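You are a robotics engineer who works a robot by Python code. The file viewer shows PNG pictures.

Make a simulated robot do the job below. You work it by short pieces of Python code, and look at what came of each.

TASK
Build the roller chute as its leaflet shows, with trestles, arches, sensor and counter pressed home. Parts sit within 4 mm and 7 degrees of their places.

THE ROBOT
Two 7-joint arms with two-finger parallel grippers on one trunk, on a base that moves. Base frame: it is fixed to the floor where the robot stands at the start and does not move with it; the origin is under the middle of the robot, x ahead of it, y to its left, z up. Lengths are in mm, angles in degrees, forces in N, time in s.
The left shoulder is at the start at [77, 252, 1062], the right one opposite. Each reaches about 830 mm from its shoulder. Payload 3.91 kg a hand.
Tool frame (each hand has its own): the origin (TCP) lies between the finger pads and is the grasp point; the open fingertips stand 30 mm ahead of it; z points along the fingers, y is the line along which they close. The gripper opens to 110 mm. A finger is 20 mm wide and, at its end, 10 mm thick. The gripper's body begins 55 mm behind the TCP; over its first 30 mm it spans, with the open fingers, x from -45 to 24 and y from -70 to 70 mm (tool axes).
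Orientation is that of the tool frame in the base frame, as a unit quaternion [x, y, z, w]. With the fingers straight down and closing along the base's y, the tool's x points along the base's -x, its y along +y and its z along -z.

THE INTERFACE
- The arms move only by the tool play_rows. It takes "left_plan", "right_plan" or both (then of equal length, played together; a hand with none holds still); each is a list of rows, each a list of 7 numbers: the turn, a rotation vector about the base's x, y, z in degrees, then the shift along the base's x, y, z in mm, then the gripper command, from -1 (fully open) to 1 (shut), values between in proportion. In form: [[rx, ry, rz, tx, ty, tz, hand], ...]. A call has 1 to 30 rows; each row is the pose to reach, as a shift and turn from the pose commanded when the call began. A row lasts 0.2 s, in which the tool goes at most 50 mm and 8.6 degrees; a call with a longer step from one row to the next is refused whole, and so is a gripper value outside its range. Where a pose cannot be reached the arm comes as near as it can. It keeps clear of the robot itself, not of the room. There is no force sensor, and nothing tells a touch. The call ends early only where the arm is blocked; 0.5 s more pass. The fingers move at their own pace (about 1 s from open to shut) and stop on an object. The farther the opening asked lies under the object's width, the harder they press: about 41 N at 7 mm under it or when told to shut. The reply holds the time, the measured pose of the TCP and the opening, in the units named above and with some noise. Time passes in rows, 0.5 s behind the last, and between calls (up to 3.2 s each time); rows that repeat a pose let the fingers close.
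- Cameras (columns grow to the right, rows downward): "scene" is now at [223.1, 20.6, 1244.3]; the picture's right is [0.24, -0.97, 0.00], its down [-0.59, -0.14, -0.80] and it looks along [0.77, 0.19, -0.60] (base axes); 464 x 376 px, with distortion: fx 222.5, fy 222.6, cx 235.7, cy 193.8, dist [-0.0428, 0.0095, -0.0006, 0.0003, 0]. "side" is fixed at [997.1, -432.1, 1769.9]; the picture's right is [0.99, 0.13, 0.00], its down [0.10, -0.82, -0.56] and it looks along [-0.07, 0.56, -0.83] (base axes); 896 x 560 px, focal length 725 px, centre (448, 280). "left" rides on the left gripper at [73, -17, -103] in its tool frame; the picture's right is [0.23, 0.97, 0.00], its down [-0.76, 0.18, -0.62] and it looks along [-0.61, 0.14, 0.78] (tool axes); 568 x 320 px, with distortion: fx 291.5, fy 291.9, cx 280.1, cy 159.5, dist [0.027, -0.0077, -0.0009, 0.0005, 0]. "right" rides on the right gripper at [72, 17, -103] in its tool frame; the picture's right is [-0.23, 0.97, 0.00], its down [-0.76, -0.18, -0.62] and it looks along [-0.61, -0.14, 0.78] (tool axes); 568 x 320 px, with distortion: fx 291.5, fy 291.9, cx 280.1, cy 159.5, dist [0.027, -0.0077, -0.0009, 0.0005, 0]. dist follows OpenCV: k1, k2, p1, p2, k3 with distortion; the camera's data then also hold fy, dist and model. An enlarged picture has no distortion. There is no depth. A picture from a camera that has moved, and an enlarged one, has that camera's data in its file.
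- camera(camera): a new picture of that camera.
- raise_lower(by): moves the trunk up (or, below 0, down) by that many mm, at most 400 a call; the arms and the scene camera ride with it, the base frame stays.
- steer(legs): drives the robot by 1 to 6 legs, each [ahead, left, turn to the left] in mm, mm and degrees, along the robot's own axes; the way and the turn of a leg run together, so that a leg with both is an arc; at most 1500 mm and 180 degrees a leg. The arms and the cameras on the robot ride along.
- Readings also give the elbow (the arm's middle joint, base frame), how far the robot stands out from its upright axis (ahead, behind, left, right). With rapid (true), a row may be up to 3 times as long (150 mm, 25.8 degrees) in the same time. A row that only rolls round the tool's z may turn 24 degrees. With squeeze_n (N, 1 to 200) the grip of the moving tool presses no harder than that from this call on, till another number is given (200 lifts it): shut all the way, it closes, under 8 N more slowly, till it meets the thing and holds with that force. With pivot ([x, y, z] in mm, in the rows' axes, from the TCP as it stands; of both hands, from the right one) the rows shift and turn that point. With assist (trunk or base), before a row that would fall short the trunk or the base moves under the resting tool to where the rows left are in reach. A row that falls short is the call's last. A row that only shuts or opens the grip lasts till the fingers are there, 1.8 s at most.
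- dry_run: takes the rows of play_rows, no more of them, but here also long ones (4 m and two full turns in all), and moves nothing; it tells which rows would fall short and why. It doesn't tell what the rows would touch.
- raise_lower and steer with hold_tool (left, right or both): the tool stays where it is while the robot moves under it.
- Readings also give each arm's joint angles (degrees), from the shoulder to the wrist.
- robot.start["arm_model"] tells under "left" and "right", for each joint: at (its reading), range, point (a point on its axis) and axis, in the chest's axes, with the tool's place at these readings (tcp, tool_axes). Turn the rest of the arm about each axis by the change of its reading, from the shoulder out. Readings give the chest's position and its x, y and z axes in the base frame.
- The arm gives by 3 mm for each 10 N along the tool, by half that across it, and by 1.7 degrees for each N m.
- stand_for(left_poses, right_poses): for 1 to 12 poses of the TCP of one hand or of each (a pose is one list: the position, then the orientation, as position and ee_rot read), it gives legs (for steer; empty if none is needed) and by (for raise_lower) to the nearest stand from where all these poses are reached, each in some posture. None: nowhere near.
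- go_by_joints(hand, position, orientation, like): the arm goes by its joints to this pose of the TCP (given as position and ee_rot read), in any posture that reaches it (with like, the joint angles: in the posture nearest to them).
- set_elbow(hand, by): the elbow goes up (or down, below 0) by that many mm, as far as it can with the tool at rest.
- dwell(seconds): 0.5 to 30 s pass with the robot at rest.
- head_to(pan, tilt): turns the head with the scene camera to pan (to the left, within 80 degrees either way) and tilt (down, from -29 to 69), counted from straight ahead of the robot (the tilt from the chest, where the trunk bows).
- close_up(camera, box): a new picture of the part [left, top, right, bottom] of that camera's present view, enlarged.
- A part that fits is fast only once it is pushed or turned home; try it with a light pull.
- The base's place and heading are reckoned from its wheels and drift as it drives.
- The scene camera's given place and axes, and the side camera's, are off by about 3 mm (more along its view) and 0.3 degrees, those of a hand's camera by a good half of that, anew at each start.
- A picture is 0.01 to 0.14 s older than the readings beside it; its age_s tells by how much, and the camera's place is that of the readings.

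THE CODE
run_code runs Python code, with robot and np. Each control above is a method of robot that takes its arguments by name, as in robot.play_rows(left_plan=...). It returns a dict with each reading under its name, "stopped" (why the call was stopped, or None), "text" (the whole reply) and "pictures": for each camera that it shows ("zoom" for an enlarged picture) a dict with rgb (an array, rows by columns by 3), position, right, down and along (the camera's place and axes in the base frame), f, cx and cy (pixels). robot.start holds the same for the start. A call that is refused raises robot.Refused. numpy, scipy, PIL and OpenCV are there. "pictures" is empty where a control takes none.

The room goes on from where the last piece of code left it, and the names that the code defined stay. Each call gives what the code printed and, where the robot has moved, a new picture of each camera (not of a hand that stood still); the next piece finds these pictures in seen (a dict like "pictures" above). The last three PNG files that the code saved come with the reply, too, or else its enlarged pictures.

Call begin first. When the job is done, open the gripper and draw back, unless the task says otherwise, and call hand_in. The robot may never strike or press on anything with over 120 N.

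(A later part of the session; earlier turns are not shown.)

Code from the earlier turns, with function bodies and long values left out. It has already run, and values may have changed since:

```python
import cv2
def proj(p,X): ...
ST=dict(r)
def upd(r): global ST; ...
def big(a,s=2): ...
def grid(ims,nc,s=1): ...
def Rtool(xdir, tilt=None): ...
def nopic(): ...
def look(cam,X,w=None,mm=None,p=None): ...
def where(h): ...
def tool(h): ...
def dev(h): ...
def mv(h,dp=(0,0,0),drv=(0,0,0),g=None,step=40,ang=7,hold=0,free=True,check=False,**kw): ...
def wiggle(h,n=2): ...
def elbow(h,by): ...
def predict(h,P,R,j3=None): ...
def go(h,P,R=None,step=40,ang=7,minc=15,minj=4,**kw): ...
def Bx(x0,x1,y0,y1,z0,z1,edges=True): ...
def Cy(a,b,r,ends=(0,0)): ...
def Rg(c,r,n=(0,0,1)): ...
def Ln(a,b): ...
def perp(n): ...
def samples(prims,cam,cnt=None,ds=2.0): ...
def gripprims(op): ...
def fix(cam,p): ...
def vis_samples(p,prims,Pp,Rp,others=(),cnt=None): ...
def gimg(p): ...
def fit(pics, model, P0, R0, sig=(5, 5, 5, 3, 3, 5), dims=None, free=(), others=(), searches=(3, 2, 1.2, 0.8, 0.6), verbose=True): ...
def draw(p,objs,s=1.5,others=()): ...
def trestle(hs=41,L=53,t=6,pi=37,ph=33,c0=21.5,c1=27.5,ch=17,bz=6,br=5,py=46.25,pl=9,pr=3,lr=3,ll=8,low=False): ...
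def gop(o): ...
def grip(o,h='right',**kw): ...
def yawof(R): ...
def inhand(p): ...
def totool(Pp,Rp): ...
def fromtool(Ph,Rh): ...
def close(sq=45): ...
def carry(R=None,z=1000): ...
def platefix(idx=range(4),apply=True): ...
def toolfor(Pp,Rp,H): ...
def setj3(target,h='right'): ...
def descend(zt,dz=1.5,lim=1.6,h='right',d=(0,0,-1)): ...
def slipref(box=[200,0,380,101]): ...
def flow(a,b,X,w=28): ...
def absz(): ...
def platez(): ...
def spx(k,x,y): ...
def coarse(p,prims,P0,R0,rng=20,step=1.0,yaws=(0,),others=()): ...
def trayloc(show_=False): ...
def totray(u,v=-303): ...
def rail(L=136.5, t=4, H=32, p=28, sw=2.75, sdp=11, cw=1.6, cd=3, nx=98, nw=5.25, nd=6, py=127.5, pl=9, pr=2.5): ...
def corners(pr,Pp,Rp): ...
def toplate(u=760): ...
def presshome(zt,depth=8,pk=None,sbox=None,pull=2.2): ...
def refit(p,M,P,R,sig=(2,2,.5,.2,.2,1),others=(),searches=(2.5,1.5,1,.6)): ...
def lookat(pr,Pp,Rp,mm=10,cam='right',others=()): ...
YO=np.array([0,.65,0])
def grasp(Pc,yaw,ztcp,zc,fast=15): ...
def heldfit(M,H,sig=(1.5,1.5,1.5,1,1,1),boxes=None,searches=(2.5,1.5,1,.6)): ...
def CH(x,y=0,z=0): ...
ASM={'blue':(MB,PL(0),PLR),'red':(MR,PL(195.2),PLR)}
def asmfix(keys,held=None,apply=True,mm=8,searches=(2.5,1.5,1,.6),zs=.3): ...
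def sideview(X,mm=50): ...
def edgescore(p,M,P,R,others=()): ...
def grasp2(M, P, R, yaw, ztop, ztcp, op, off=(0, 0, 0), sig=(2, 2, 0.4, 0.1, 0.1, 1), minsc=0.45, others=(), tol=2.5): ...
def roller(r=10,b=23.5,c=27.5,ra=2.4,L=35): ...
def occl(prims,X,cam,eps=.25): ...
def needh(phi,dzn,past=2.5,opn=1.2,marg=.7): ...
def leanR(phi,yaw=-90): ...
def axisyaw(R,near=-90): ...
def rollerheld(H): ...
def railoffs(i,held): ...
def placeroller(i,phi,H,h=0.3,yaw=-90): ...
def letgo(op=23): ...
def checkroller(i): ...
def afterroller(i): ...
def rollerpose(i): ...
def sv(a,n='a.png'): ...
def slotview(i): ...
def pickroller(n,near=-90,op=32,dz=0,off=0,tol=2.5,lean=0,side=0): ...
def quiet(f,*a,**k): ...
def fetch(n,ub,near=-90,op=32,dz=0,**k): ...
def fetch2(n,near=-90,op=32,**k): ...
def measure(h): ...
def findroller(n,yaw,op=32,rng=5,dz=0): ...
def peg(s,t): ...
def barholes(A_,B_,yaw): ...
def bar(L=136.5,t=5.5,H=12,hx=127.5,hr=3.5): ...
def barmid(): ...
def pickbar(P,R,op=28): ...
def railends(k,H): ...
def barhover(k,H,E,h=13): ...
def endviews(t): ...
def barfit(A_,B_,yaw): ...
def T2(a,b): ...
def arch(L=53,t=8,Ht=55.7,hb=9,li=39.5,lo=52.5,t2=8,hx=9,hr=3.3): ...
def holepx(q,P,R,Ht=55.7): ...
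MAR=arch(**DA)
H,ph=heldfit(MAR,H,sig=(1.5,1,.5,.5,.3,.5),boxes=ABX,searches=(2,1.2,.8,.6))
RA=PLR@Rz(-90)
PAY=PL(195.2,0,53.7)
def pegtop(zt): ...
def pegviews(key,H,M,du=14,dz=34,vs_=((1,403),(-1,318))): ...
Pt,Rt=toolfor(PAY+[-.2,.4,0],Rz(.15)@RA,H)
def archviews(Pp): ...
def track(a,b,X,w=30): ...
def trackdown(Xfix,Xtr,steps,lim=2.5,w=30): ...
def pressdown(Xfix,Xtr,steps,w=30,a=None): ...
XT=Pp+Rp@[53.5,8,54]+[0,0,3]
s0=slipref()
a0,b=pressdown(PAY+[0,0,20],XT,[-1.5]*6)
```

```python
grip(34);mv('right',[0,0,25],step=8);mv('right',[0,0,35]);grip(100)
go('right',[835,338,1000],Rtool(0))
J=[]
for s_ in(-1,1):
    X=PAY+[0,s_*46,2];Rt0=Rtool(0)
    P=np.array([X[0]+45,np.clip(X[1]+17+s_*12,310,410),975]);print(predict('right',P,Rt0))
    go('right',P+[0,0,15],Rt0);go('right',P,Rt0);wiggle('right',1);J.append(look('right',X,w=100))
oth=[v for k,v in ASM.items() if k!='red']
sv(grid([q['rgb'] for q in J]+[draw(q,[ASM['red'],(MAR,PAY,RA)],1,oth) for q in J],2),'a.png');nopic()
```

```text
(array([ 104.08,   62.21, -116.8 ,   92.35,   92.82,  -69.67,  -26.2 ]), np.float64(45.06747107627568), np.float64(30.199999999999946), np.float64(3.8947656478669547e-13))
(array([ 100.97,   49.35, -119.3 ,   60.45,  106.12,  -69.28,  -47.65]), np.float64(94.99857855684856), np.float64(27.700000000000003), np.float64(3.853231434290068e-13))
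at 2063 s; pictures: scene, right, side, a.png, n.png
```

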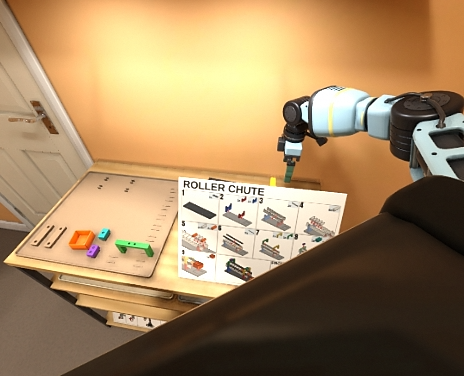

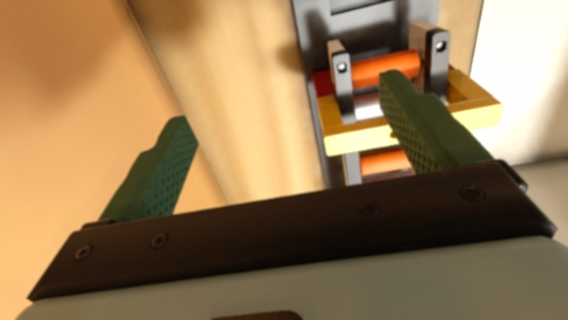

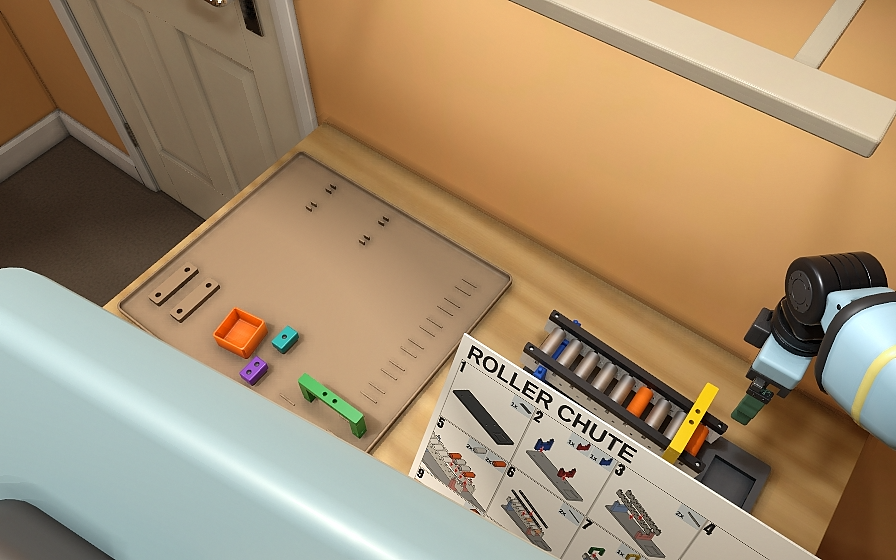

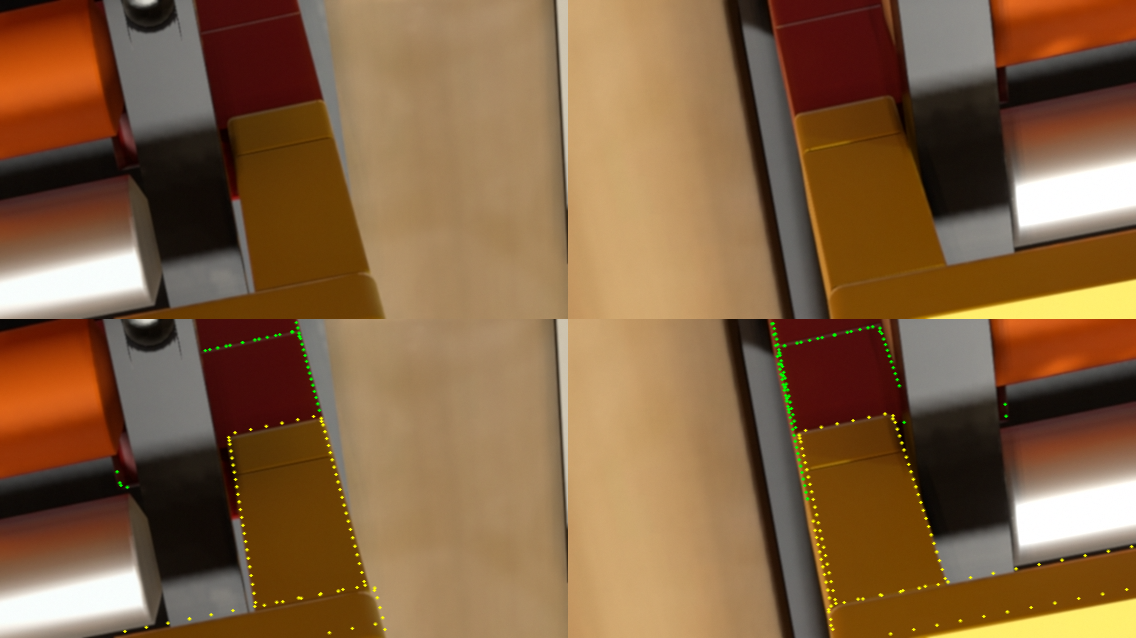

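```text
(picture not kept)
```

```python
b=sideview(PAY+[0,0,20]);print(track(a0,b,XT))
Pq,Rq,_=fit(J,MAR,PAY,RA,sig=(.5,.3,4,.5,.5,.3),others=oth+[ASM['red']],searches=(2,1.2,.8,.6));print(Pq-PAY)
Pq2,Rq2,_=fit(J,ASM['red'][0],*ASM['red'][1:],sig=(2,1,.1,.02,.02,.3),others=oth+[(MAR,Pq,Rq)],searches=(2,1.2,.8,.6));print(Pq2-ASM['red'][1])
sv(grid([a0['rgb'],b['rgb']],1),'a.png');sv(draw(b,[(MAR,PAY,RA),ASM['barN'],ASM['barF']],1),'a2.png')
```

```text
(np.float64(0.31160704234510594), np.float64(-0.3890487808890584))
fit dx [-0.01  0.2   0.82  0.03 -0.28 -0.08] n 178 of 184 med 0.18 sd [0.08 0.26 0.54 0.19 0.14 0.1 ] {}
[0.2  0.01 0.82]
fit dx [ 0.25 -0.09  0.   -0.    0.   -0.18] n 111 of 111 med 0.06 sd [0.08 0.05 0.1  0.02 0.02 0.08] {}
[ 0.25 -0.09  0.  ]
at 2063 s; pictures: a.png, a2.png
```

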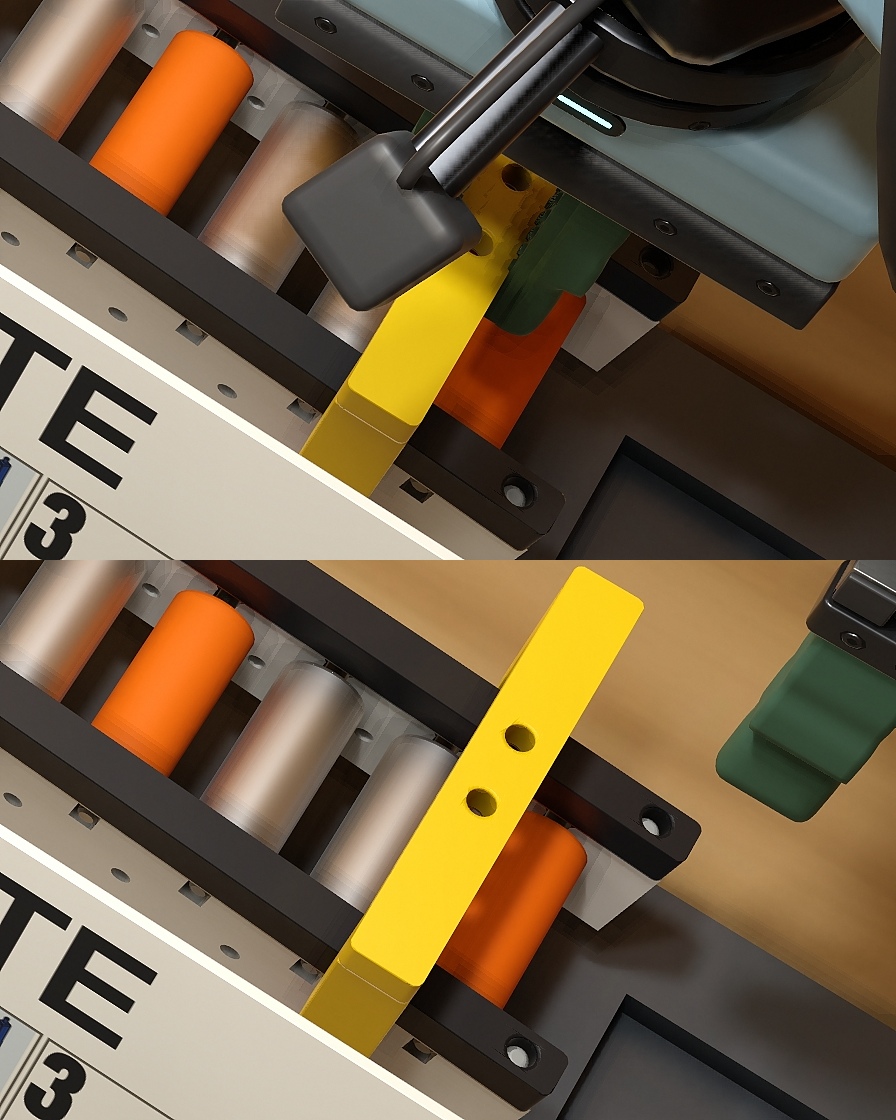

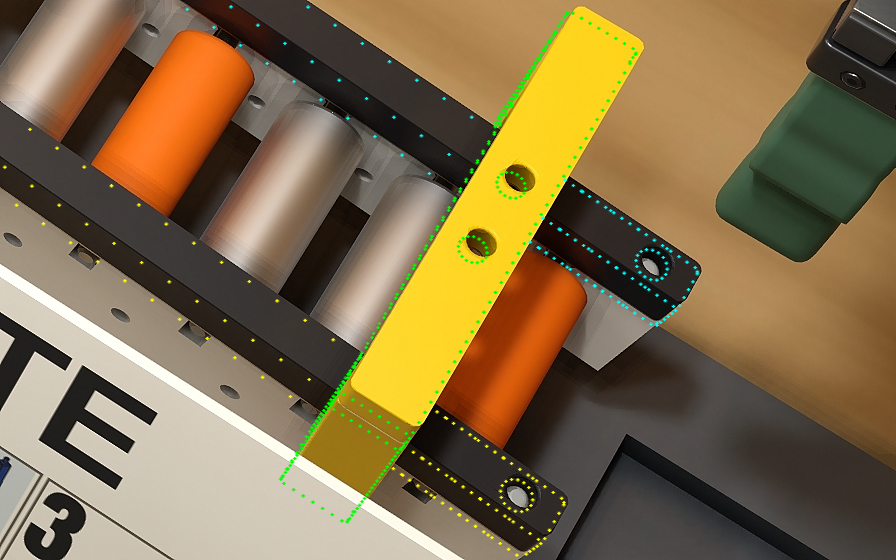

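```python
Rt0=Rtool(90);P=np.array([815,408,990.]);print(predict('right',P,Rt0))
go('right',[850,400,990],Rtool(0));go('right',P,Rt0);where('right')
P=np.array([815,410,930.]);print(predict('right',P,Rt0))
go('right',P+[0,0,25],Rt0,step=15);go('right',P,Rt0,step=10);wiggle('right',1)
j1=look('right',PAY+[0,52,0],w=100);j2=look('right',PAY+[0,52,-45],w=100)
sv(grid([j1['rgb'],j2['rgb']]+[draw(q,[ASM['red'],(MAR,PAY,RA)],1,oth) for q in (j1,j2)],2),'a.png');nopic()
```

```text
(array([  99.58,   42.19, -115.2 ,   55.61,  105.52,  -72.59, -134.52]), np.float64(128.96521079708722), np.float64(31.799999999999997), np.float64(1.4301781895964515e-12))
right [813.86 407.91 990.07] ypr [89.92, -0.28, 0.06] open 99.9 q [98, 43, -110, 57, 101, -74, -133] elb [1011.  182. 1255.] clr 129
(array([  90.93,   40.15, -109.7 ,   50.3 ,  101.99,  -69.25, -136.31]), np.float64(96.53867538775913), np.float64(35.68727873267332), np.float64(2.736297070043187e-12))
at 2072 s; pictures: scene, right, side, a.png, n.png
```

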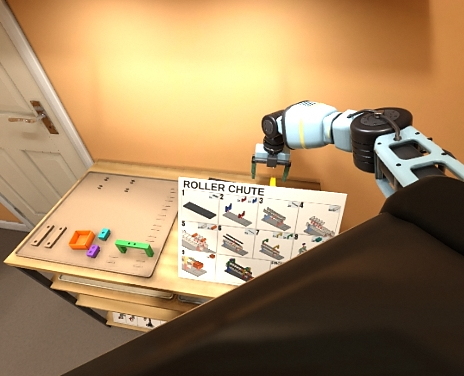

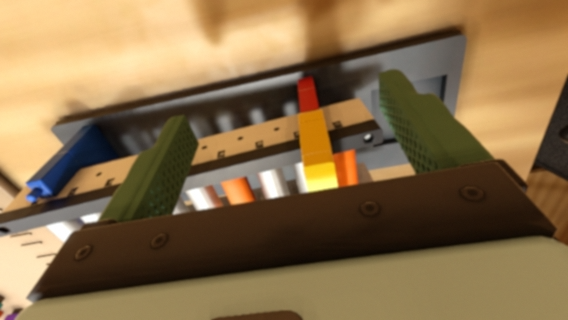

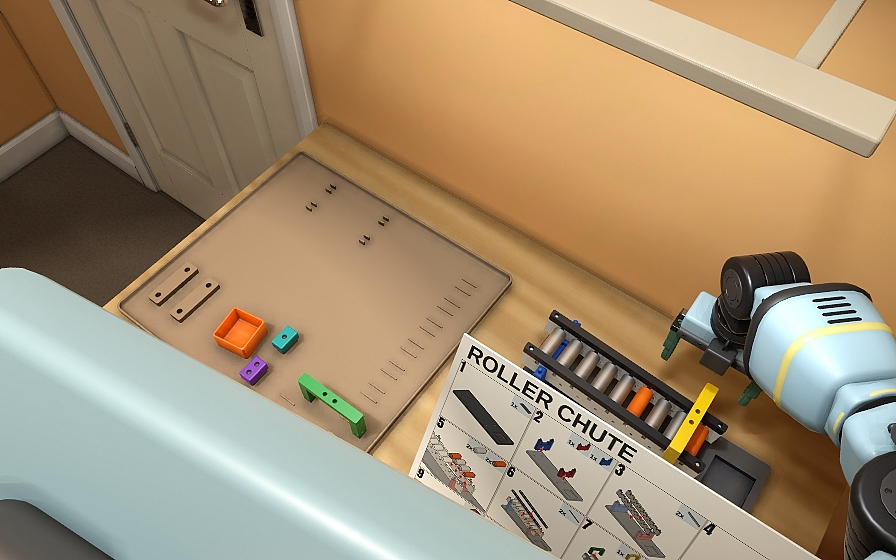

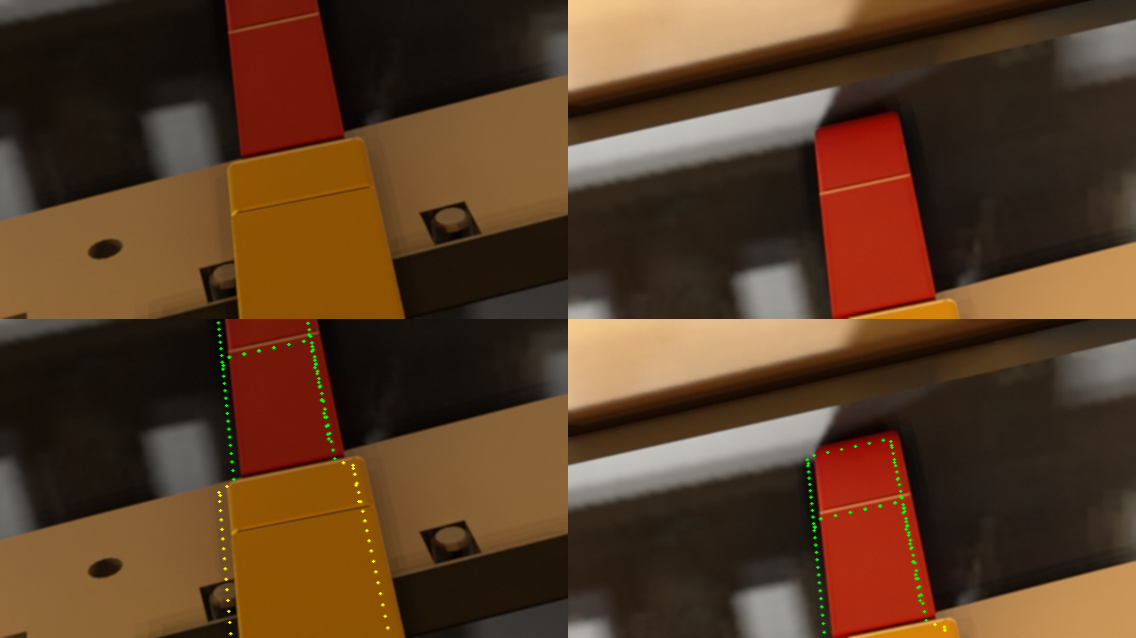

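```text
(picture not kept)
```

```python
def trk(a,b,uv,w=18,s=14):
    A=a['rgb'].astype(np.float32);B=b['rgb'].astype(np.float32);u,v=uv
    t=A[v-w:v+w,u-w:u+w];x0,y0=max(u-w-s,0),max(v-w-s,0);c=cv2.matchTemplate(B[y0:v+w+s,x0:u+w+s],t,cv2.TM_CCOEFF_NORMED);j,k=np.unravel_index(c.argmax(),c.shape)
    j=np.clip(j,1,c.shape[0]-2);k=np.clip(k,1,c.shape[1]-2)
    sx=.5*(c[j,k-1]-c[j,k+1])/(c[j,k-1]-2*c[j,k]+c[j,k+1]);sy=.5*(c[j-1,k]-c[j+1,k])/(c[j-1,k]-2*c[j,k]+c[j+1,k])
    return np.array([k+x0-(u-w)+sx,j+y0-(v-w)+sy]).round(2)
b=sideview(PAY+[0,0,20])
FE=dict(pocket=(626,440),barN=(515,492),railN=(117,313),railN2=(226,391),railF=(255,102),arch=(412,424),archL=(352,388),leaf=(130,415))
for k,uv in FE.items(): print(k,trk(a0,b,uv))
X=PAY+[0,-40,20];print([ (proj(b,X+e)-proj(b,X))[0] for e in np.eye(3)])
Pq,Rq,_=fit([j1,j2],ASM['red'][0],*ASM['red'][1:],sig=(2,2,.01,.02,.02,.02),others=oth+[(MAR,PAY+[1,.7,0],RA)],searches=(2,1.2,.8,.6));print('red',Pq-ASM['red'][1])
for key in('railF','barF'):
    P_,R_,_=fit([j1],*ASM[key],sig=(2,2,.01,.02,.02,.02),others=[v for k,v in ASM.items() if k!=key]+[(MAR,PAY+[1,.7,0],RA)],searches=(2,1.2,.8,.6));print(key,P_-ASM[key][1])
P_,R_,_=fit([j1],MAR,PAY,RA,sig=(2,2,.01,.02,.02,.02),others=oth,searches=(2,1.2,.8,.6));print('arch',P_-PAY)
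sv(big(j1['rgb'][60:240,180:420],4) if False else cv2.resize(j1['rgb'][80:240,190:430],None,fx=4,fy=4,interpolation=cv2.INTER_CUBIC),'a.png');nopic()
```

```text
pocket [ 0.75 -1.19]
barN [3.17 0.67]
railN [2.59 1.2 ]
railN2 [2.34 0.93]
railF [ 0.95 -0.31]
arch [1.96 0.73]
archL [ 1.85 -0.42]
leaf [0. 0.]
[array([4.28, 2.7 ]), array([ 2.16, -3.64]), array([ 1.2 , -1.71])]
fit dx [ 1.2   1.06  0.    0.   -0.    0.  ] n 155 of 155 med 0.14 sd [0.05 0.07 0.01 0.02 0.02 0.02] {}
red [1.2  1.05 0.  ]
fit dx [ 0.68  1.81 -0.   -0.    0.    0.  ] n 51 of 63 med 0.06 sd [0.1  0.09 0.01 0.02 0.02 0.02] {}
railF [ 0.68  1.81 -0.07]
fit dx [-0.    1.17  0.    0.   -0.    0.  ] n 26 of 26 med 0.09 sd [2.   0.11 0.01 0.02 0.02 0.02] {}
barF [0.   1.17 0.  ]
fit dx [-0.67  1.22 -0.   -0.   -0.   -0.  ] n 43 of 43 med 0.06 sd [0.15 0.07 0.01 0.02 0.02 0.02] {}
arch [ 1.23  0.67 -0.  ]
at 2072 s; pictures: a.png, n.png
```

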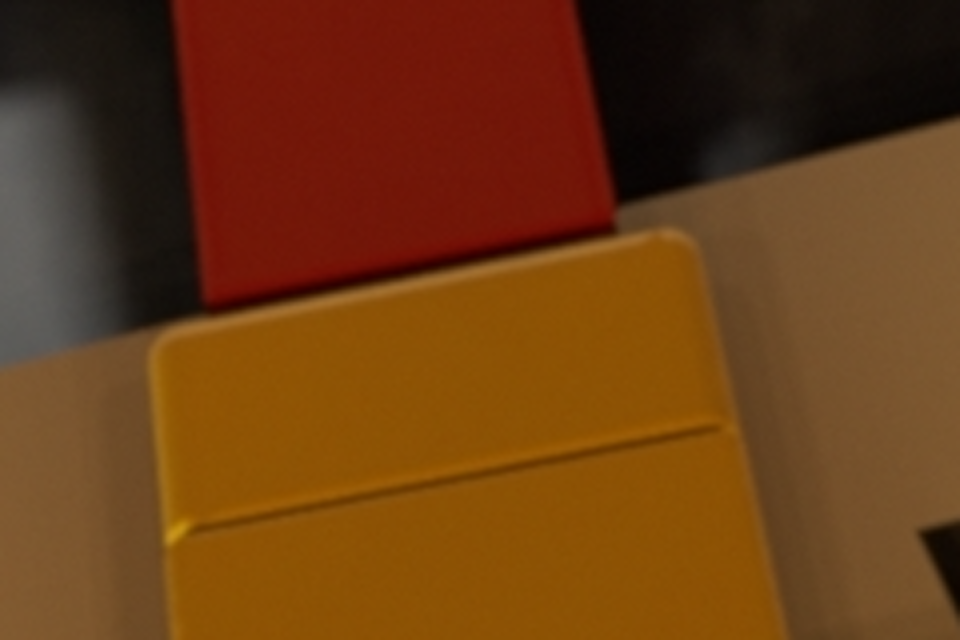

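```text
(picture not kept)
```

```python
mv('right',[0,0,65],step=15);go('right',[829,370,1000],Rtool(0));go('right',[829,336,1000],Rtool(-90));setj3(-126)
PA2=PAY+[0,0,3.7]
grip(36);Rt=Rtool(-90.1);c=PA2+RA@[3,0,0]
go('right',np.r_[c[:2],975]-Rt@YO,Rt,step=15);go('right',np.r_[c[:2],962]-Rt@YO,Rt,step=8);wiggle('right',2)
oth=list(ASM.values())
p=lookat(MAR,PA2,RA,5,others=oth);Pn,Rn=refit(p,MAR,PA2,RA,sig=(2,2,.05,.05,.05,.6),searches=(2,1.2,.8,.6));print(Pn-PA2)
Pn2,Rn2=refit(p,MAR,PA2,RA,sig=(2,2,3,.05,.05,.6),searches=(2,1.2,.8,.6));print(Pn2-PA2)
sv(draw(p,[(MAR,Pn,Rn)],1),'a.png');where('right');nopic()
```

```text
fit dx [-0.34  0.19  0.    0.01 -0.   -0.67] n 206 of 255 med 0.13 sd [0.1  0.05 0.05 0.05 0.05 0.06] {}
[828.59 335.   869.3 ] yaw -90.80
[0.19 0.34 0.  ]
fit dx [-0.35  0.19  0.02  0.01 -0.   -0.67] n 207 of 255 med 0.14 sd [0.18 0.06 0.4  0.05 0.05 0.06] {}
[828.59 335.01 869.32] yaw -90.80
[0.19 0.35 0.02]
right [829.33 332.1  961.74] ypr [-90.12, -0.19, -0.18] open 35.9 q [105, 52, -123, 82, 100, -65, 62] elb [1063.  173. 1277.] clr 92
at 2095 s; pictures: scene, right, side, a.png, n.png
```

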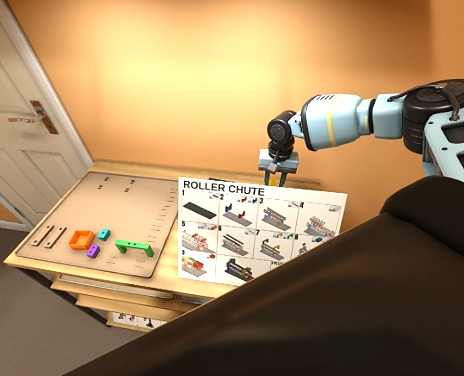

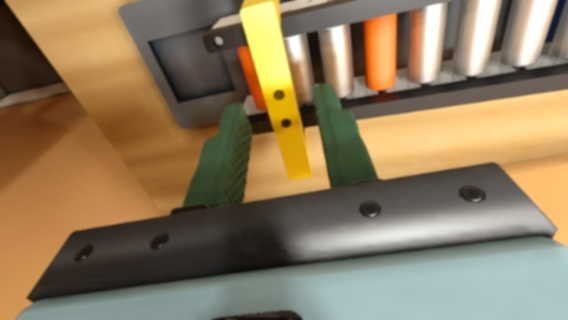

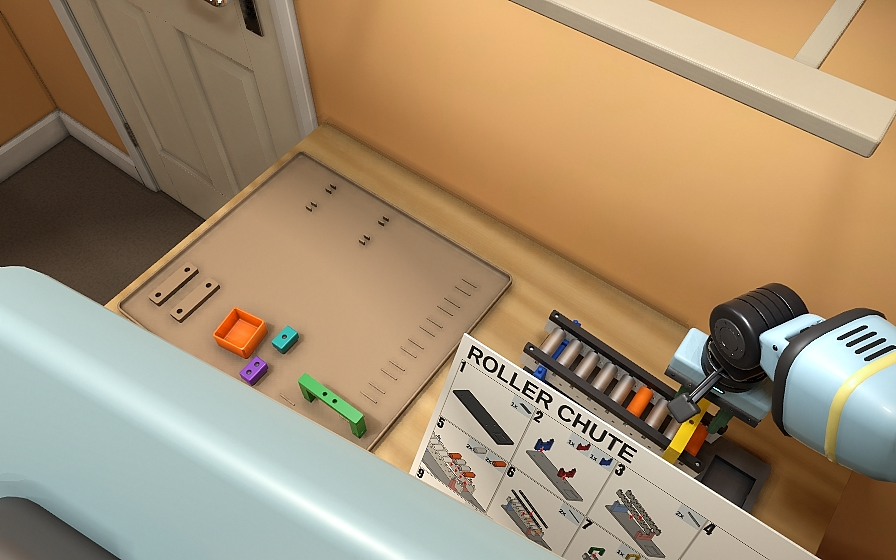

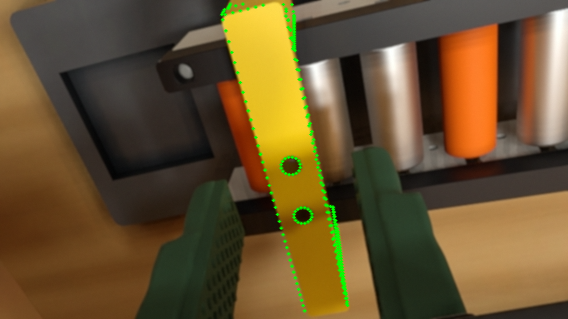

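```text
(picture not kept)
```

```python
Rt=Rtool(-90.45);c=Pn+Rn@[3,0,0]
go('right',np.r_[c[:2],957]-Rt@YO,Rt,step=5);descend(935,4,lim=2.5)
p=lookat(MAR,Pn,Rn,5,others=oth);P2,R2=refit(p,MAR,Pn,Rn,sig=(2,2,.05,.05,.05,.6),searches=(2,1.2,.8,.6));Hh=totool(P2,R2);print(Hh[0])
mv('right',Rt@[0,Hh[0][1]-.9,0],free=False)
r0=sideview(PAY+[0,0,20])
close(20);close(200)
FE=dict(arch=(414,424),barN=(517,493),railN=(228,392),pocket=(626,440))
def multi(ref,X,FE,steps):
    for d in steps:
        if d: mv('right',[0,0,d],free=False,step=2)
        b=sideview(X);dp,dr=dev('right');print('cmd %.1f real %.1f'%(tool('right')[0][2],absz()),dp.round(1),dr.round(1),' '.join('%s %s'%(k,trk(ref,b,uv).round(1)) for k,uv in FE.items()))
    return b
b=multi(r0,PAY+[0,0,20],FE,[0,.7,.7,.7,.7,-2.8]);sv(b['rgb'],'a.png');nopic()
```

```text
18.1:(0.6 -0.2 0.5|-0.2 -0.1) 14.1:(0.2 -0.2 -0.2|-0.0 -0.1) 10.1:(0.6 -0.2 -0.2|-0.1 -0.3) 6.1:(0.1 0.2 0.7|-0.2 -0.2) 2.1:(-0.2 -0.1 -0.3|-0.1 -0.2) 0.0:(-0.3 -0.0 -0.6|-0.1 -0.2)
fit dx [-0.2   0.04  0.02 -0.01 -0.01  0.49] n 193 of 249 med 0.20 sd [0.09 0.06 0.05 0.05 0.05 0.08] {}
[828.64 335.2  869.32] yaw -90.31
[-3.05  0.67 65.68]
closed: opening 15.1 dev [-0.5  -0.04 -0.54] [-0.05 -0.21  0.23]
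closed: opening 14.8 dev [-0.53 -0.08 -0.54] [-0.05 -0.21  0.23]
cmd 935.0 real 934.5 [-0.5 -0.1 -0.5] [-0.1 -0.2  0.2] arch [-1.  -0.2] barN [-0.  0.] railN [-0.  0.] pocket [-0.  0.]
cmd 935.7 real 934.5 [-0.5 -0.1 -1.2] [-0.1 -0.2  0.2] arch [-1.  -0.2] barN [-0.  0.] railN [-0.  0.] pocket [-0.  0.]
cmd 936.4 real 936.4 [-0.2 -0.1  0. ] [-0.1 -0.1  0.3] arch [ 1.  -2.7] barN [-0.  0.] railN [-0.  0.] pocket [-0.  0.]
cmd 937.1 real 937.0 [-0.5  0.1 -0.1] [-0.1 -0.1  0.2] arch [ 2. -4.] barN [-0.1  0. ] railN [-0.  0.] pocket [-0.  0.]
cmd 937.8 real 937.0 [-0.5  0.1 -0.8] [-0.1 -0.1  0.2] arch [ 2. -4.] barN [-0.  0.] railN [-0.  0.] pocket [-0.  0.]
cmd 935.0 real 934.5 [-0.2  0.2 -0.5] [-0.1 -0.1  0.2] arch [-0.9 -0.8] barN [-0. -0.] railN [-0.  0.] pocket [-0.  0.]
at 2112 s; pictures: scene, right, side, a.png, n.png
```

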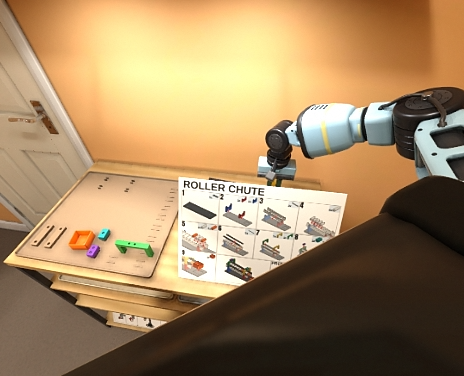

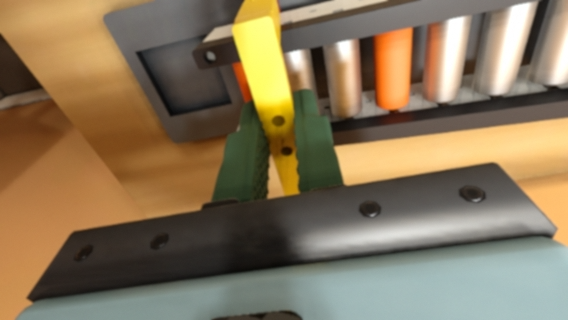

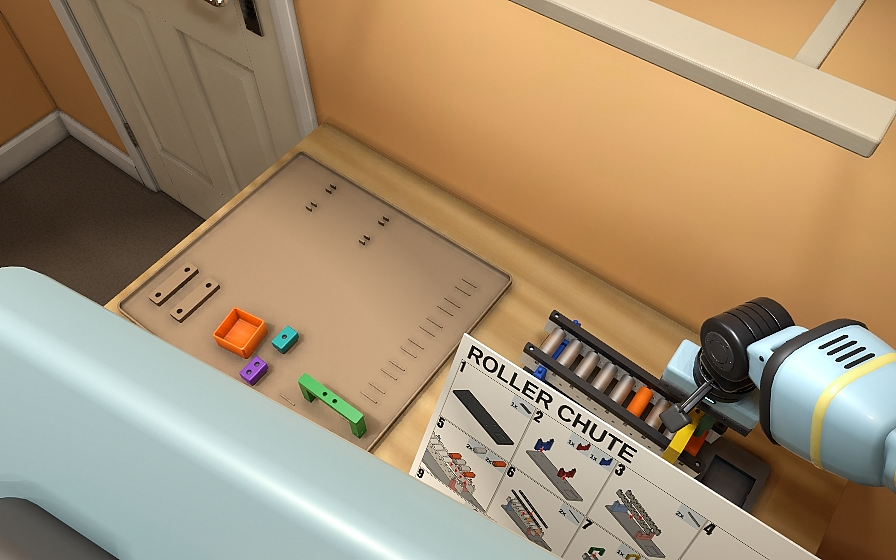

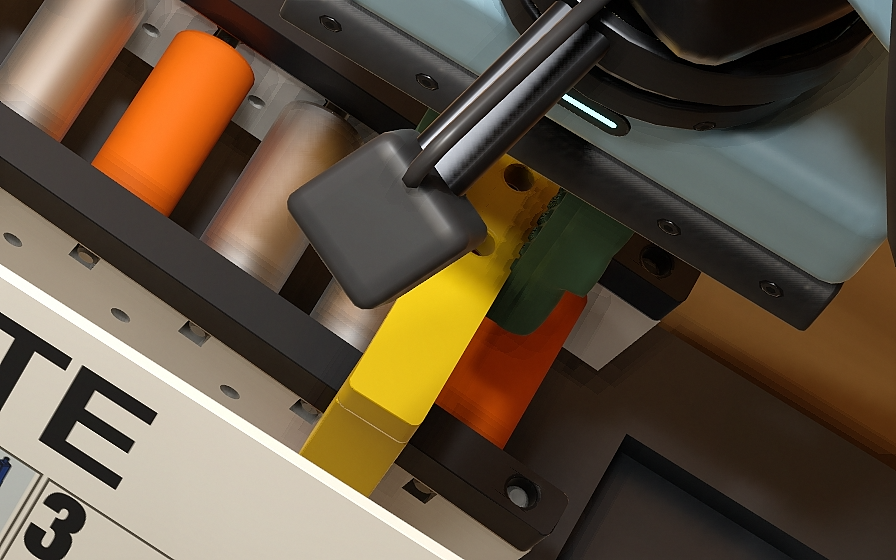

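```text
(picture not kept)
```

```python
mv('right',[0,0,13],free=False,step=2);print(dev('right'))
b=multi(r0,PAY+[0,0,20],dict(railN=(228,392),pocket=(626,440)),[-2,-2,-2,-2]) 
b=multi(r0,PAY+[0,0,20],FE,[-1.5,-1.5,-1,-1,-1,-1,-1.5,-1.5,-1.5,-1.5,-1.5,-1.5]);nopic()
```

```text
(array([-0.71,  0.25, -1.33]), array([-0.02, -0.16,  0.31]))
cmd 946.0 real 945.5 [-0.2 -0.3 -0.5] [-0.1 -0.2  0.2] railN [-0.  0.] pocket [-0.  0.]
cmd 944.0 real 944.0 [-0.2 -0.5 -0. ] [-0.1 -0.2  0.3] railN [-0.  0.] pocket [-0.  0.]
cmd 942.0 real 940.7 [-0.7 -0.1 -1.3] [-0.1 -0.1  0.3] railN [-0.  0.] pocket [-0.  0.]
cmd 940.0 real 939.9 [-0.2 -0.2 -0.1] [-0.1 -0.1  0.2] railN [-0.  0.] pocket [-0.  0.]
cmd 938.5 real 938.5 [-0.2  0.5  0. ] [-0.1 -0.2  0.2] arch [ 4.3 -6.6] barN [-0.1 -0. ] railN [-0.  0.] pocket [-0.  0.]
cmd 937.0 real 937.7 [-0.5  0.2  0.7] [-0.1 -0.2  0.2] arch [ 2.9 -5.2] barN [-0.1  0. ] railN [-0.  0.] pocket [-0.  0.]
cmd 936.0 real 936.4 [-0.2 -0.2  0.4] [-0.1 -0.2  0.2] arch [ 1.2 -2.8] barN [-0.1  0. ] railN [-0.  0.] pocket [-0.  0.]
cmd 935.0 real 934.9 [ 0.  -0.7 -0.1] [-0.2 -0.1  0.2] arch [-0.2 -1.2] barN [-0.  0.] railN [-0.  0.] pocket [-0.  0.]
cmd 934.0 real 934.6 [-0.1 -0.8  0.6] [-0.1 -0.   0.2] arch [-1.  -0.7] barN [-0.1  0. ] railN [-0.  0.] pocket [-0.  0.]
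cmd 933.0 real 934.6 [-0.1 -0.8  1.6] [-0.1 -0.   0.2] arch [-1.  -0.7] barN [-0.1  0. ] railN [-0.1  0. ] pocket [-0.  0.]
cmd 931.5 real 934.6 [-0.1 -0.8  3.1] [-0.1 -0.   0.2] arch [-1.8 -0. ] barN [-0.1  0. ] railN [-0.1  0. ] pocket [-0.  0.]
cmd 930.0 real 934.6 [-0.1 -0.8  4.6] [-0.1 -0.   0.2] arch [-1.9 -0.1] barN [-0.1  0. ] railN [-0.1  0. ] pocket [-0.  0.]
cmd 928.5 real 934.6 [-0.2 -0.8  6.1] [-0.1 -0.1  0.2] arch [-2.  -0.3] barN [-0.1  0. ] railN [-0.1  0. ] pocket [-0.  0.]
cmd 927.0 real 934.5 [-0.2 -0.8  7.5] [-0.1 -0.1  0.2] arch [-2.1 -0.4] barN [-0.1  0. ] railN [-0.1  0. ] pocket [-0. -0.]
cmd 925.5 real 934.5 [-0.2 -0.8  9. ] [-0.1 -0.1  0.2] arch [-1.8 -0.6] barN [-0.1  0. ] railN [-0.1  0. ] pocket [-0. -0.]
cmd 924.0 real 934.5 [-0.3 -0.8 10.5] [-0.1 -0.1  0.2] arch [-1.8 -0.7] barN [-0.1  0. ] railN [-0.1  0. ] pocket [-0. -0.]
at 2130 s; pictures: scene, side, n.png
```

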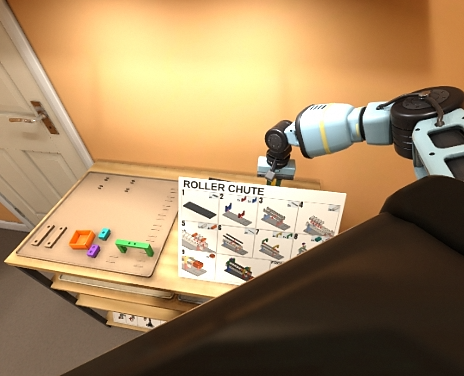

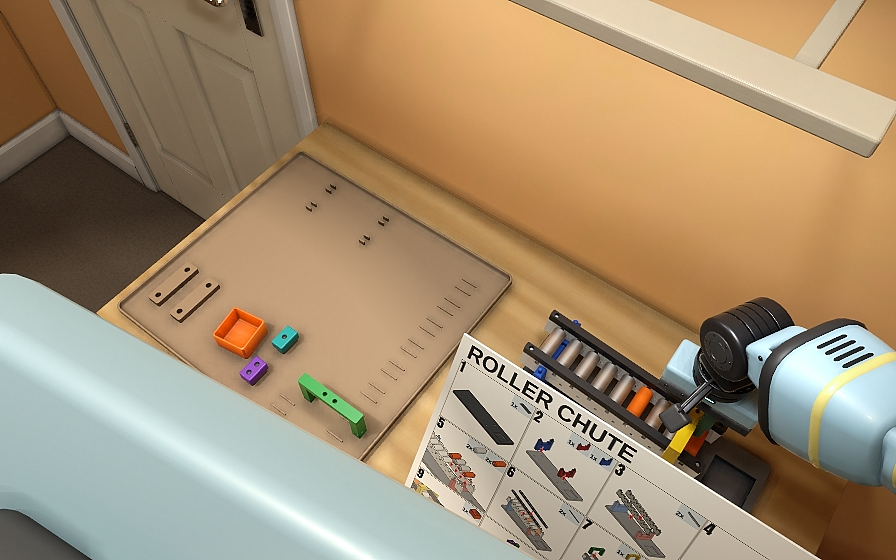

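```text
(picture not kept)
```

```python
b=multi(r0,PAY+[0,0,20],FE,[10.4,.7,.7,.7,-2.1]);nopic()
```

```text
cmd 934.4 real 934.6 [-0.  -0.7  0.2] [-0.2  0.1  0.2] arch [-0.8 -0.6] barN [-0.  -0.1] railN [-0.  0.] pocket [-0. -0.]
cmd 935.1 real 934.6 [-0.  -0.7 -0.5] [-0.2  0.   0.2] arch [-0.9 -0.7] barN [-0. -0.] railN [-0.  0.] pocket [-0. -0.]
cmd 935.8 real 934.6 [-0.  -0.7 -1.2] [-0.2  0.   0.2] arch [-0.8 -0.7] barN [ 0.  -0.1] railN [-0. -0.] pocket [-0. -0.]
cmd 936.5 real 934.5 [-0.2 -0.3 -2. ] [-0.2 -0.   0.2] arch [-0.7 -0.7] barN [ 0.1 -0.1] railN [ 0. -0.] pocket [-0. -0.]
cmd 934.4 real 934.5 [-0.3 -0.3  0.1] [-0.2 -0.1  0.2] arch [-1.  -0.9] barN [-0. -0.] railN [-0.  0.] pocket [-0. -0.]
at 2136 s; pictures: scene, side, n.png
```

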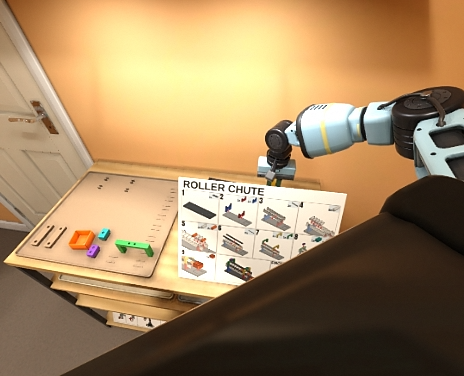

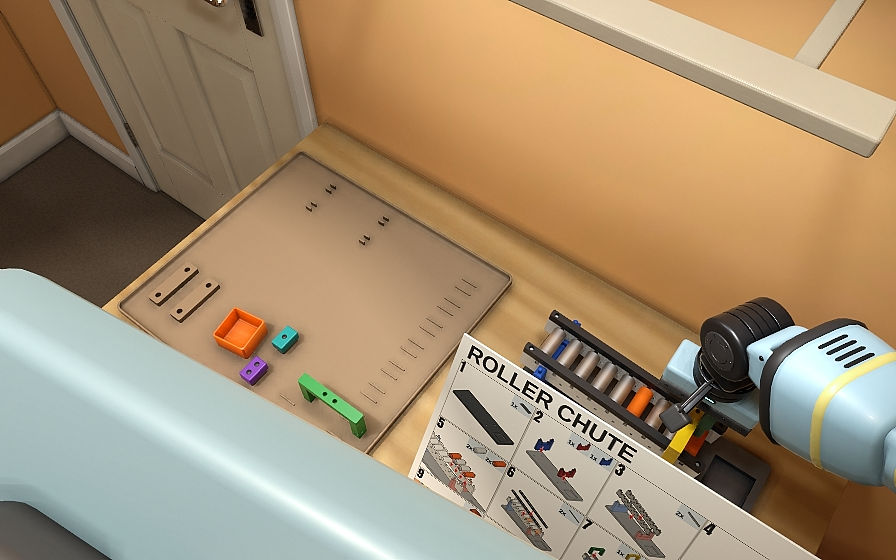

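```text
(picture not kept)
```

```python
for k,uv in dict(pocket=(626,440),pocket2=(590,495),pocket3=(720,490),barN=(515,492),railN=(117,313),railN2=(226,391),railF=(255,102),railFend=(597,365),arch=(412,424),archhole=(516,178),leaf=(130,415)).items(): print(k,trk(a0,b,uv))
sv(np.clip(128+3*(a0['rgb'].astype(int)-b['rgb'].astype(int)),0,255).astype(np.uint8),'a.png');nopic()
```

```text
pocket [ 0.73 -1.25]
pocket2 [  7.35 -15.02]
pocket3 [ 1.09 -1.04]
barN [3.15 0.75]
railN [2.56 1.17]
railN2 [2.3  0.91]
railF [ 0.91 -0.36]
railFend [ 0.57 -0.99]
arch [ 0.98 -0.3 ]
archhole [ 2.78 -0.35]
leaf [ 0. -0.]
at 2136 s; pictures: a.png, n.png
```

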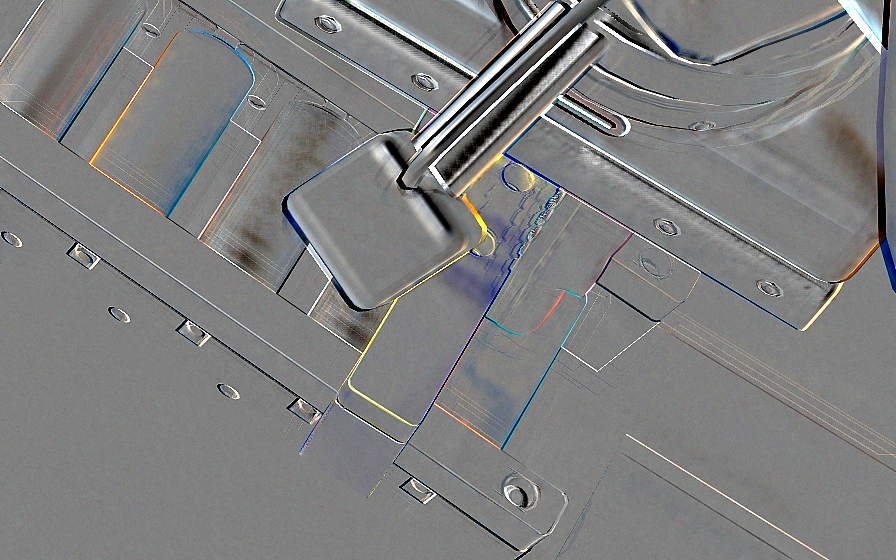

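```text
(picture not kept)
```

```python
print(tool('right')[0][2]);r1=sideview(PAY+[0,0,20])
b=multi(r1,PAY+[0,0,20],FE,[1.2,.9,.4,.3,-2.8]);nopic()
```

```text
934.4000000000003
cmd 935.6 real 934.5 [-0.2 -0.4 -1.1] [-0.2 -0.   0.2] arch [0.2 0.2] barN [-0. -0.] railN [-0.  0.] pocket [-0. -0.]
cmd 936.5 real 934.5 [-0.2 -0.3 -2. ] [-0.2 -0.   0.2] arch [0.3 0.3] barN [ 0.  -0.1] railN [0. 0.] pocket [-0.  0.]
cmd 936.9 real 934.5 [-0.2 -0.3 -2.4] [-0.2 -0.   0.2] arch [0.3 0.3] barN [ 0.1 -0.1] railN [0. 0.] pocket [-0. -0.]
cmd 937.2 real 939.6 [-0.8 -1.1  2.4] [-0.1 -0.   0.2] arch [ 5.1 -8.9] barN [-0.1  0. ] railN [-0.  0.] pocket [-0. -0.]
cmd 934.4 real 934.1 [ 0.7 -0.7 -0.3] [-0.1 -0.1  0.2] arch [1.1 1.4] barN [-0.1  0.1] railN [-0.1  0. ] pocket [0. 0.]
at 2140 s; pictures: scene, side, n.png
```

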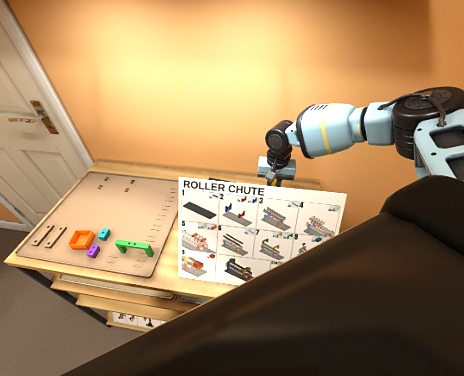

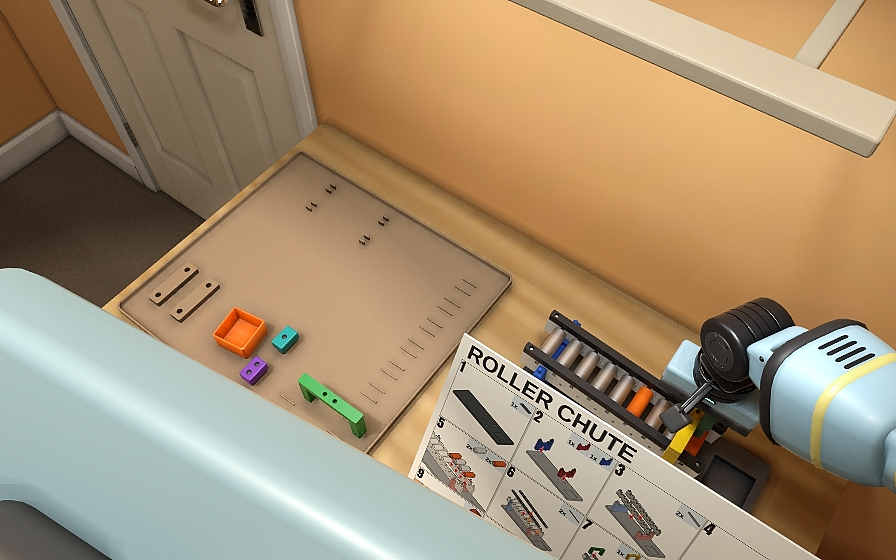

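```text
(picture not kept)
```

```python
mv('right',[0,0,13],free=False,step=2);print(dev('right'))
b=multi(r1,PAY+[0,0,20],dict(railN=(228,392),pocket=(626,440)),[-3,-3,-3]) 
b=multi(r1,PAY+[0,0,20],FE,[-1.5,-1.5,-1,-1.5,-1.5,-1.5,-1.5,-1.5,-1.5])
print('ease');b=multi(r1,PAY+[0,0,20],FE,[9]);print(tool('right')[0][2])
b=multi(r1,PAY+[0,0,20],FE,[.9,.9,-1.8]);nopic()
```

```text
(array([-0.26, -0.28, -0.2 ]), array([-0.1 , -0.16,  0.27]))
cmd 944.4 real 944.2 [ 0.4 -0.4 -0.2] [-0.2 -0.2  0.2] railN [-0.  0.] pocket [-0.  0.]
cmd 941.4 real 942.6 [-0.2 -0.5  1.2] [-0.1 -0.1  0.2] railN [-0.1  0.1] pocket [-0.  0.]
cmd 938.4 real 937.7 [-0.4 -0.6 -0.7] [-0.2 -0.1  0.3] railN [-0.1  0. ] pocket [-0.  0.]
cmd 936.9 real 938.3 [-0.3  0.2  1.4] [-0.  -0.2  0.2] arch [ 3.2 -2.8] barN [-0.1  0.1] railN [-0.  0.] pocket [-0.  0.]
cmd 935.4 real 936.0 [-0.   0.3  0.6] [-0.1 -0.1  0.2] arch [ 1.9 -1.2] barN [-0.1  0.1] railN [-0.1  0. ] pocket [-0.  0.]
cmd 934.4 real 934.7 [-0.1 -0.9  0.3] [-0.1 -0.2  0.2] arch [0.9 0.1] barN [-0.1  0.1] railN [-0.  0.] pocket [-0.  0.]
cmd 932.9 real 934.6 [-0.2 -0.9  1.7] [-0.1 -0.1  0.2] arch [0.1 0.3] barN [-0.1  0.1] railN [-0.1  0.1] pocket [0. 0.]
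cmd 931.4 real 934.6 [-0.3 -0.9  3.2] [-0.1 -0.1  0.2] arch [-0.1  0. ] barN [-0.1  0.1] railN [-0.1  0.1] pocket [0. 0.]
cmd 929.9 real 934.6 [-0.3 -0.9  4.7] [-0.1 -0.1  0.2] arch [-0.2 -0.1] barN [-0.1  0.1] railN [-0.1  0.1] pocket [0. 0.]
cmd 928.4 real 934.6 [-0.3 -0.9  6.2] [-0.1 -0.1  0.2] arch [-0.3 -0.3] barN [-0.2  0.1] railN [-0.1  0.1] pocket [-0.  0.]
cmd 926.9 real 934.6 [-0.2 -0.9  7.7] [-0.1 -0.1  0.2] arch [0.  0.2] barN [-0.1  0.1] railN [-0.1  0.1] pocket [-0. -0.]
cmd 925.4 real 934.6 [-0.3 -0.9  9.2] [-0.  -0.1  0.2] arch [-1.   0.8] barN [-0.2  0.1] railN [-0.1  0.1] pocket [-0. -0.]
ease
cmd 934.4 real 934.6 [-0.2 -0.8  0.2] [-0.1 -0.   0.2] arch [0.3 0.4] barN [-0.1  0.1] railN [-0.  0.] pocket [-0. -0.]
934.4000000000003
cmd 935.3 real 934.4 [-0.  -0.3 -0.9] [-0.  -0.1  0.2] arch [-0.1  0.8] barN [-0.2  0.2] railN [-0.1  0.1] pocket [-0. -0.]
cmd 936.2 real 934.4 [-0.1 -0.3 -1.8] [-0.  -0.1  0.2] arch [-0.1  0.8] barN [-0.3  0.3] railN [-0.1  0.1] pocket [-0. -0.]
cmd 934.4 real 934.4 [-0.1 -0.2 -0. ] [-0.1 -0.1  0.2] arch [0.1 0.2] barN [-0.1  0.1] railN [-0.1  0.1] pocket [-0. -0.]
at 2159 s; pictures: scene, side, n.png
```

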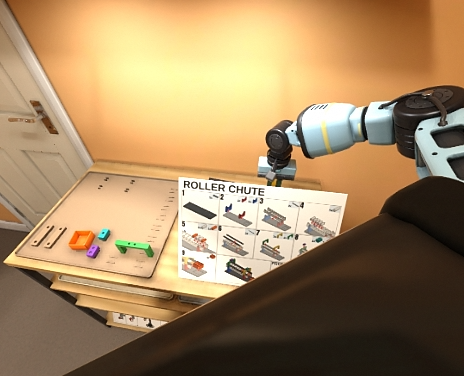

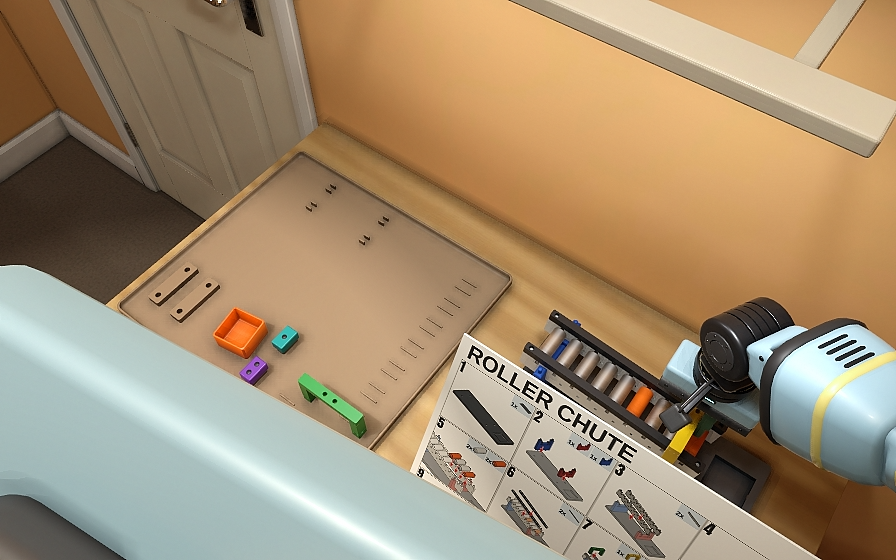

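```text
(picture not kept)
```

```python
upd(robot.dwell(seconds=1.5));r2=sideview(PAY+[0,0,20]);print(ST['chest position'])
for d in (.9,.9,-1.8):
    b=multi(r2,PAY+[0,0,20],FE,[d]);print('   chest',ST['chest position'])
nopic()
```

```text
[858.1, -659.0, 1263.2]
cmd 935.3 real 934.4 [-0.1 -0.2 -0.9] [-0.1 -0.1  0.2] arch [0.1 0. ] barN [ 0.  -0.1] railN [0. 0.] pocket [-0.  0.]
   chest [858.2, -658.8, 1263.1]
cmd 936.2 real 934.4 [-0.1 -0.2 -1.8] [-0.1 -0.1  0.2] arch [ 0.1 -0. ] barN [ 0.1 -0.1] railN [0. 0.] pocket [-0.  0.]
   chest [858.2, -658.9, 1263.2]
cmd 934.4 real 934.3 [-0.1 -0.3 -0.1] [-0.  -0.1  0.2] arch [0.  0.3] barN [-0.2  0.1] railN [-0.1  0.1] pocket [-0.  0.]
   chest [858.3, -658.9, 1263.2]
at 2163 s; pictures: scene, side, n.png
```

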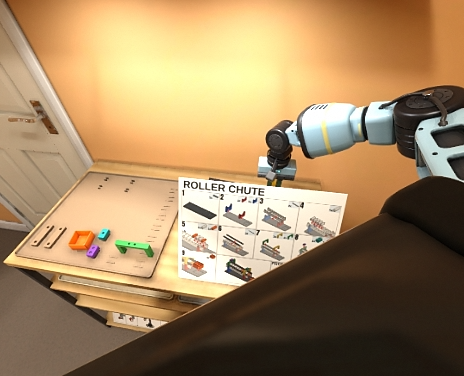

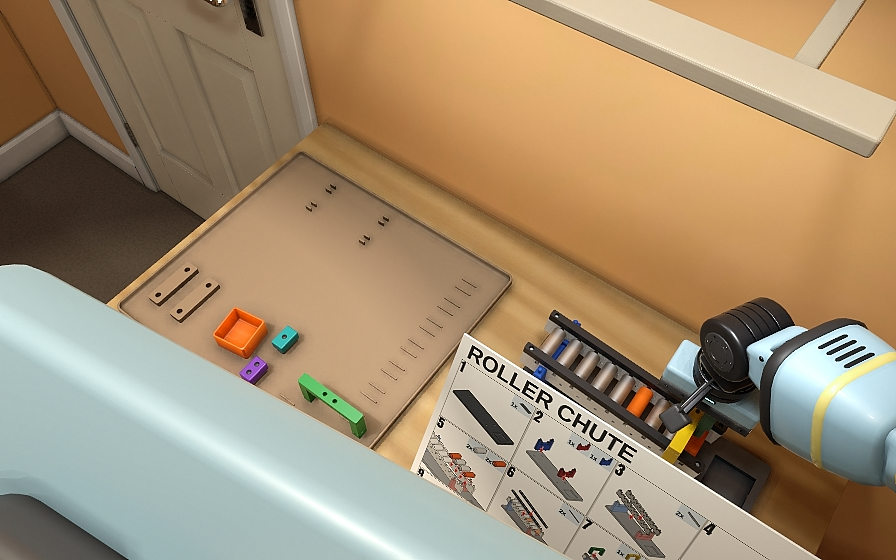

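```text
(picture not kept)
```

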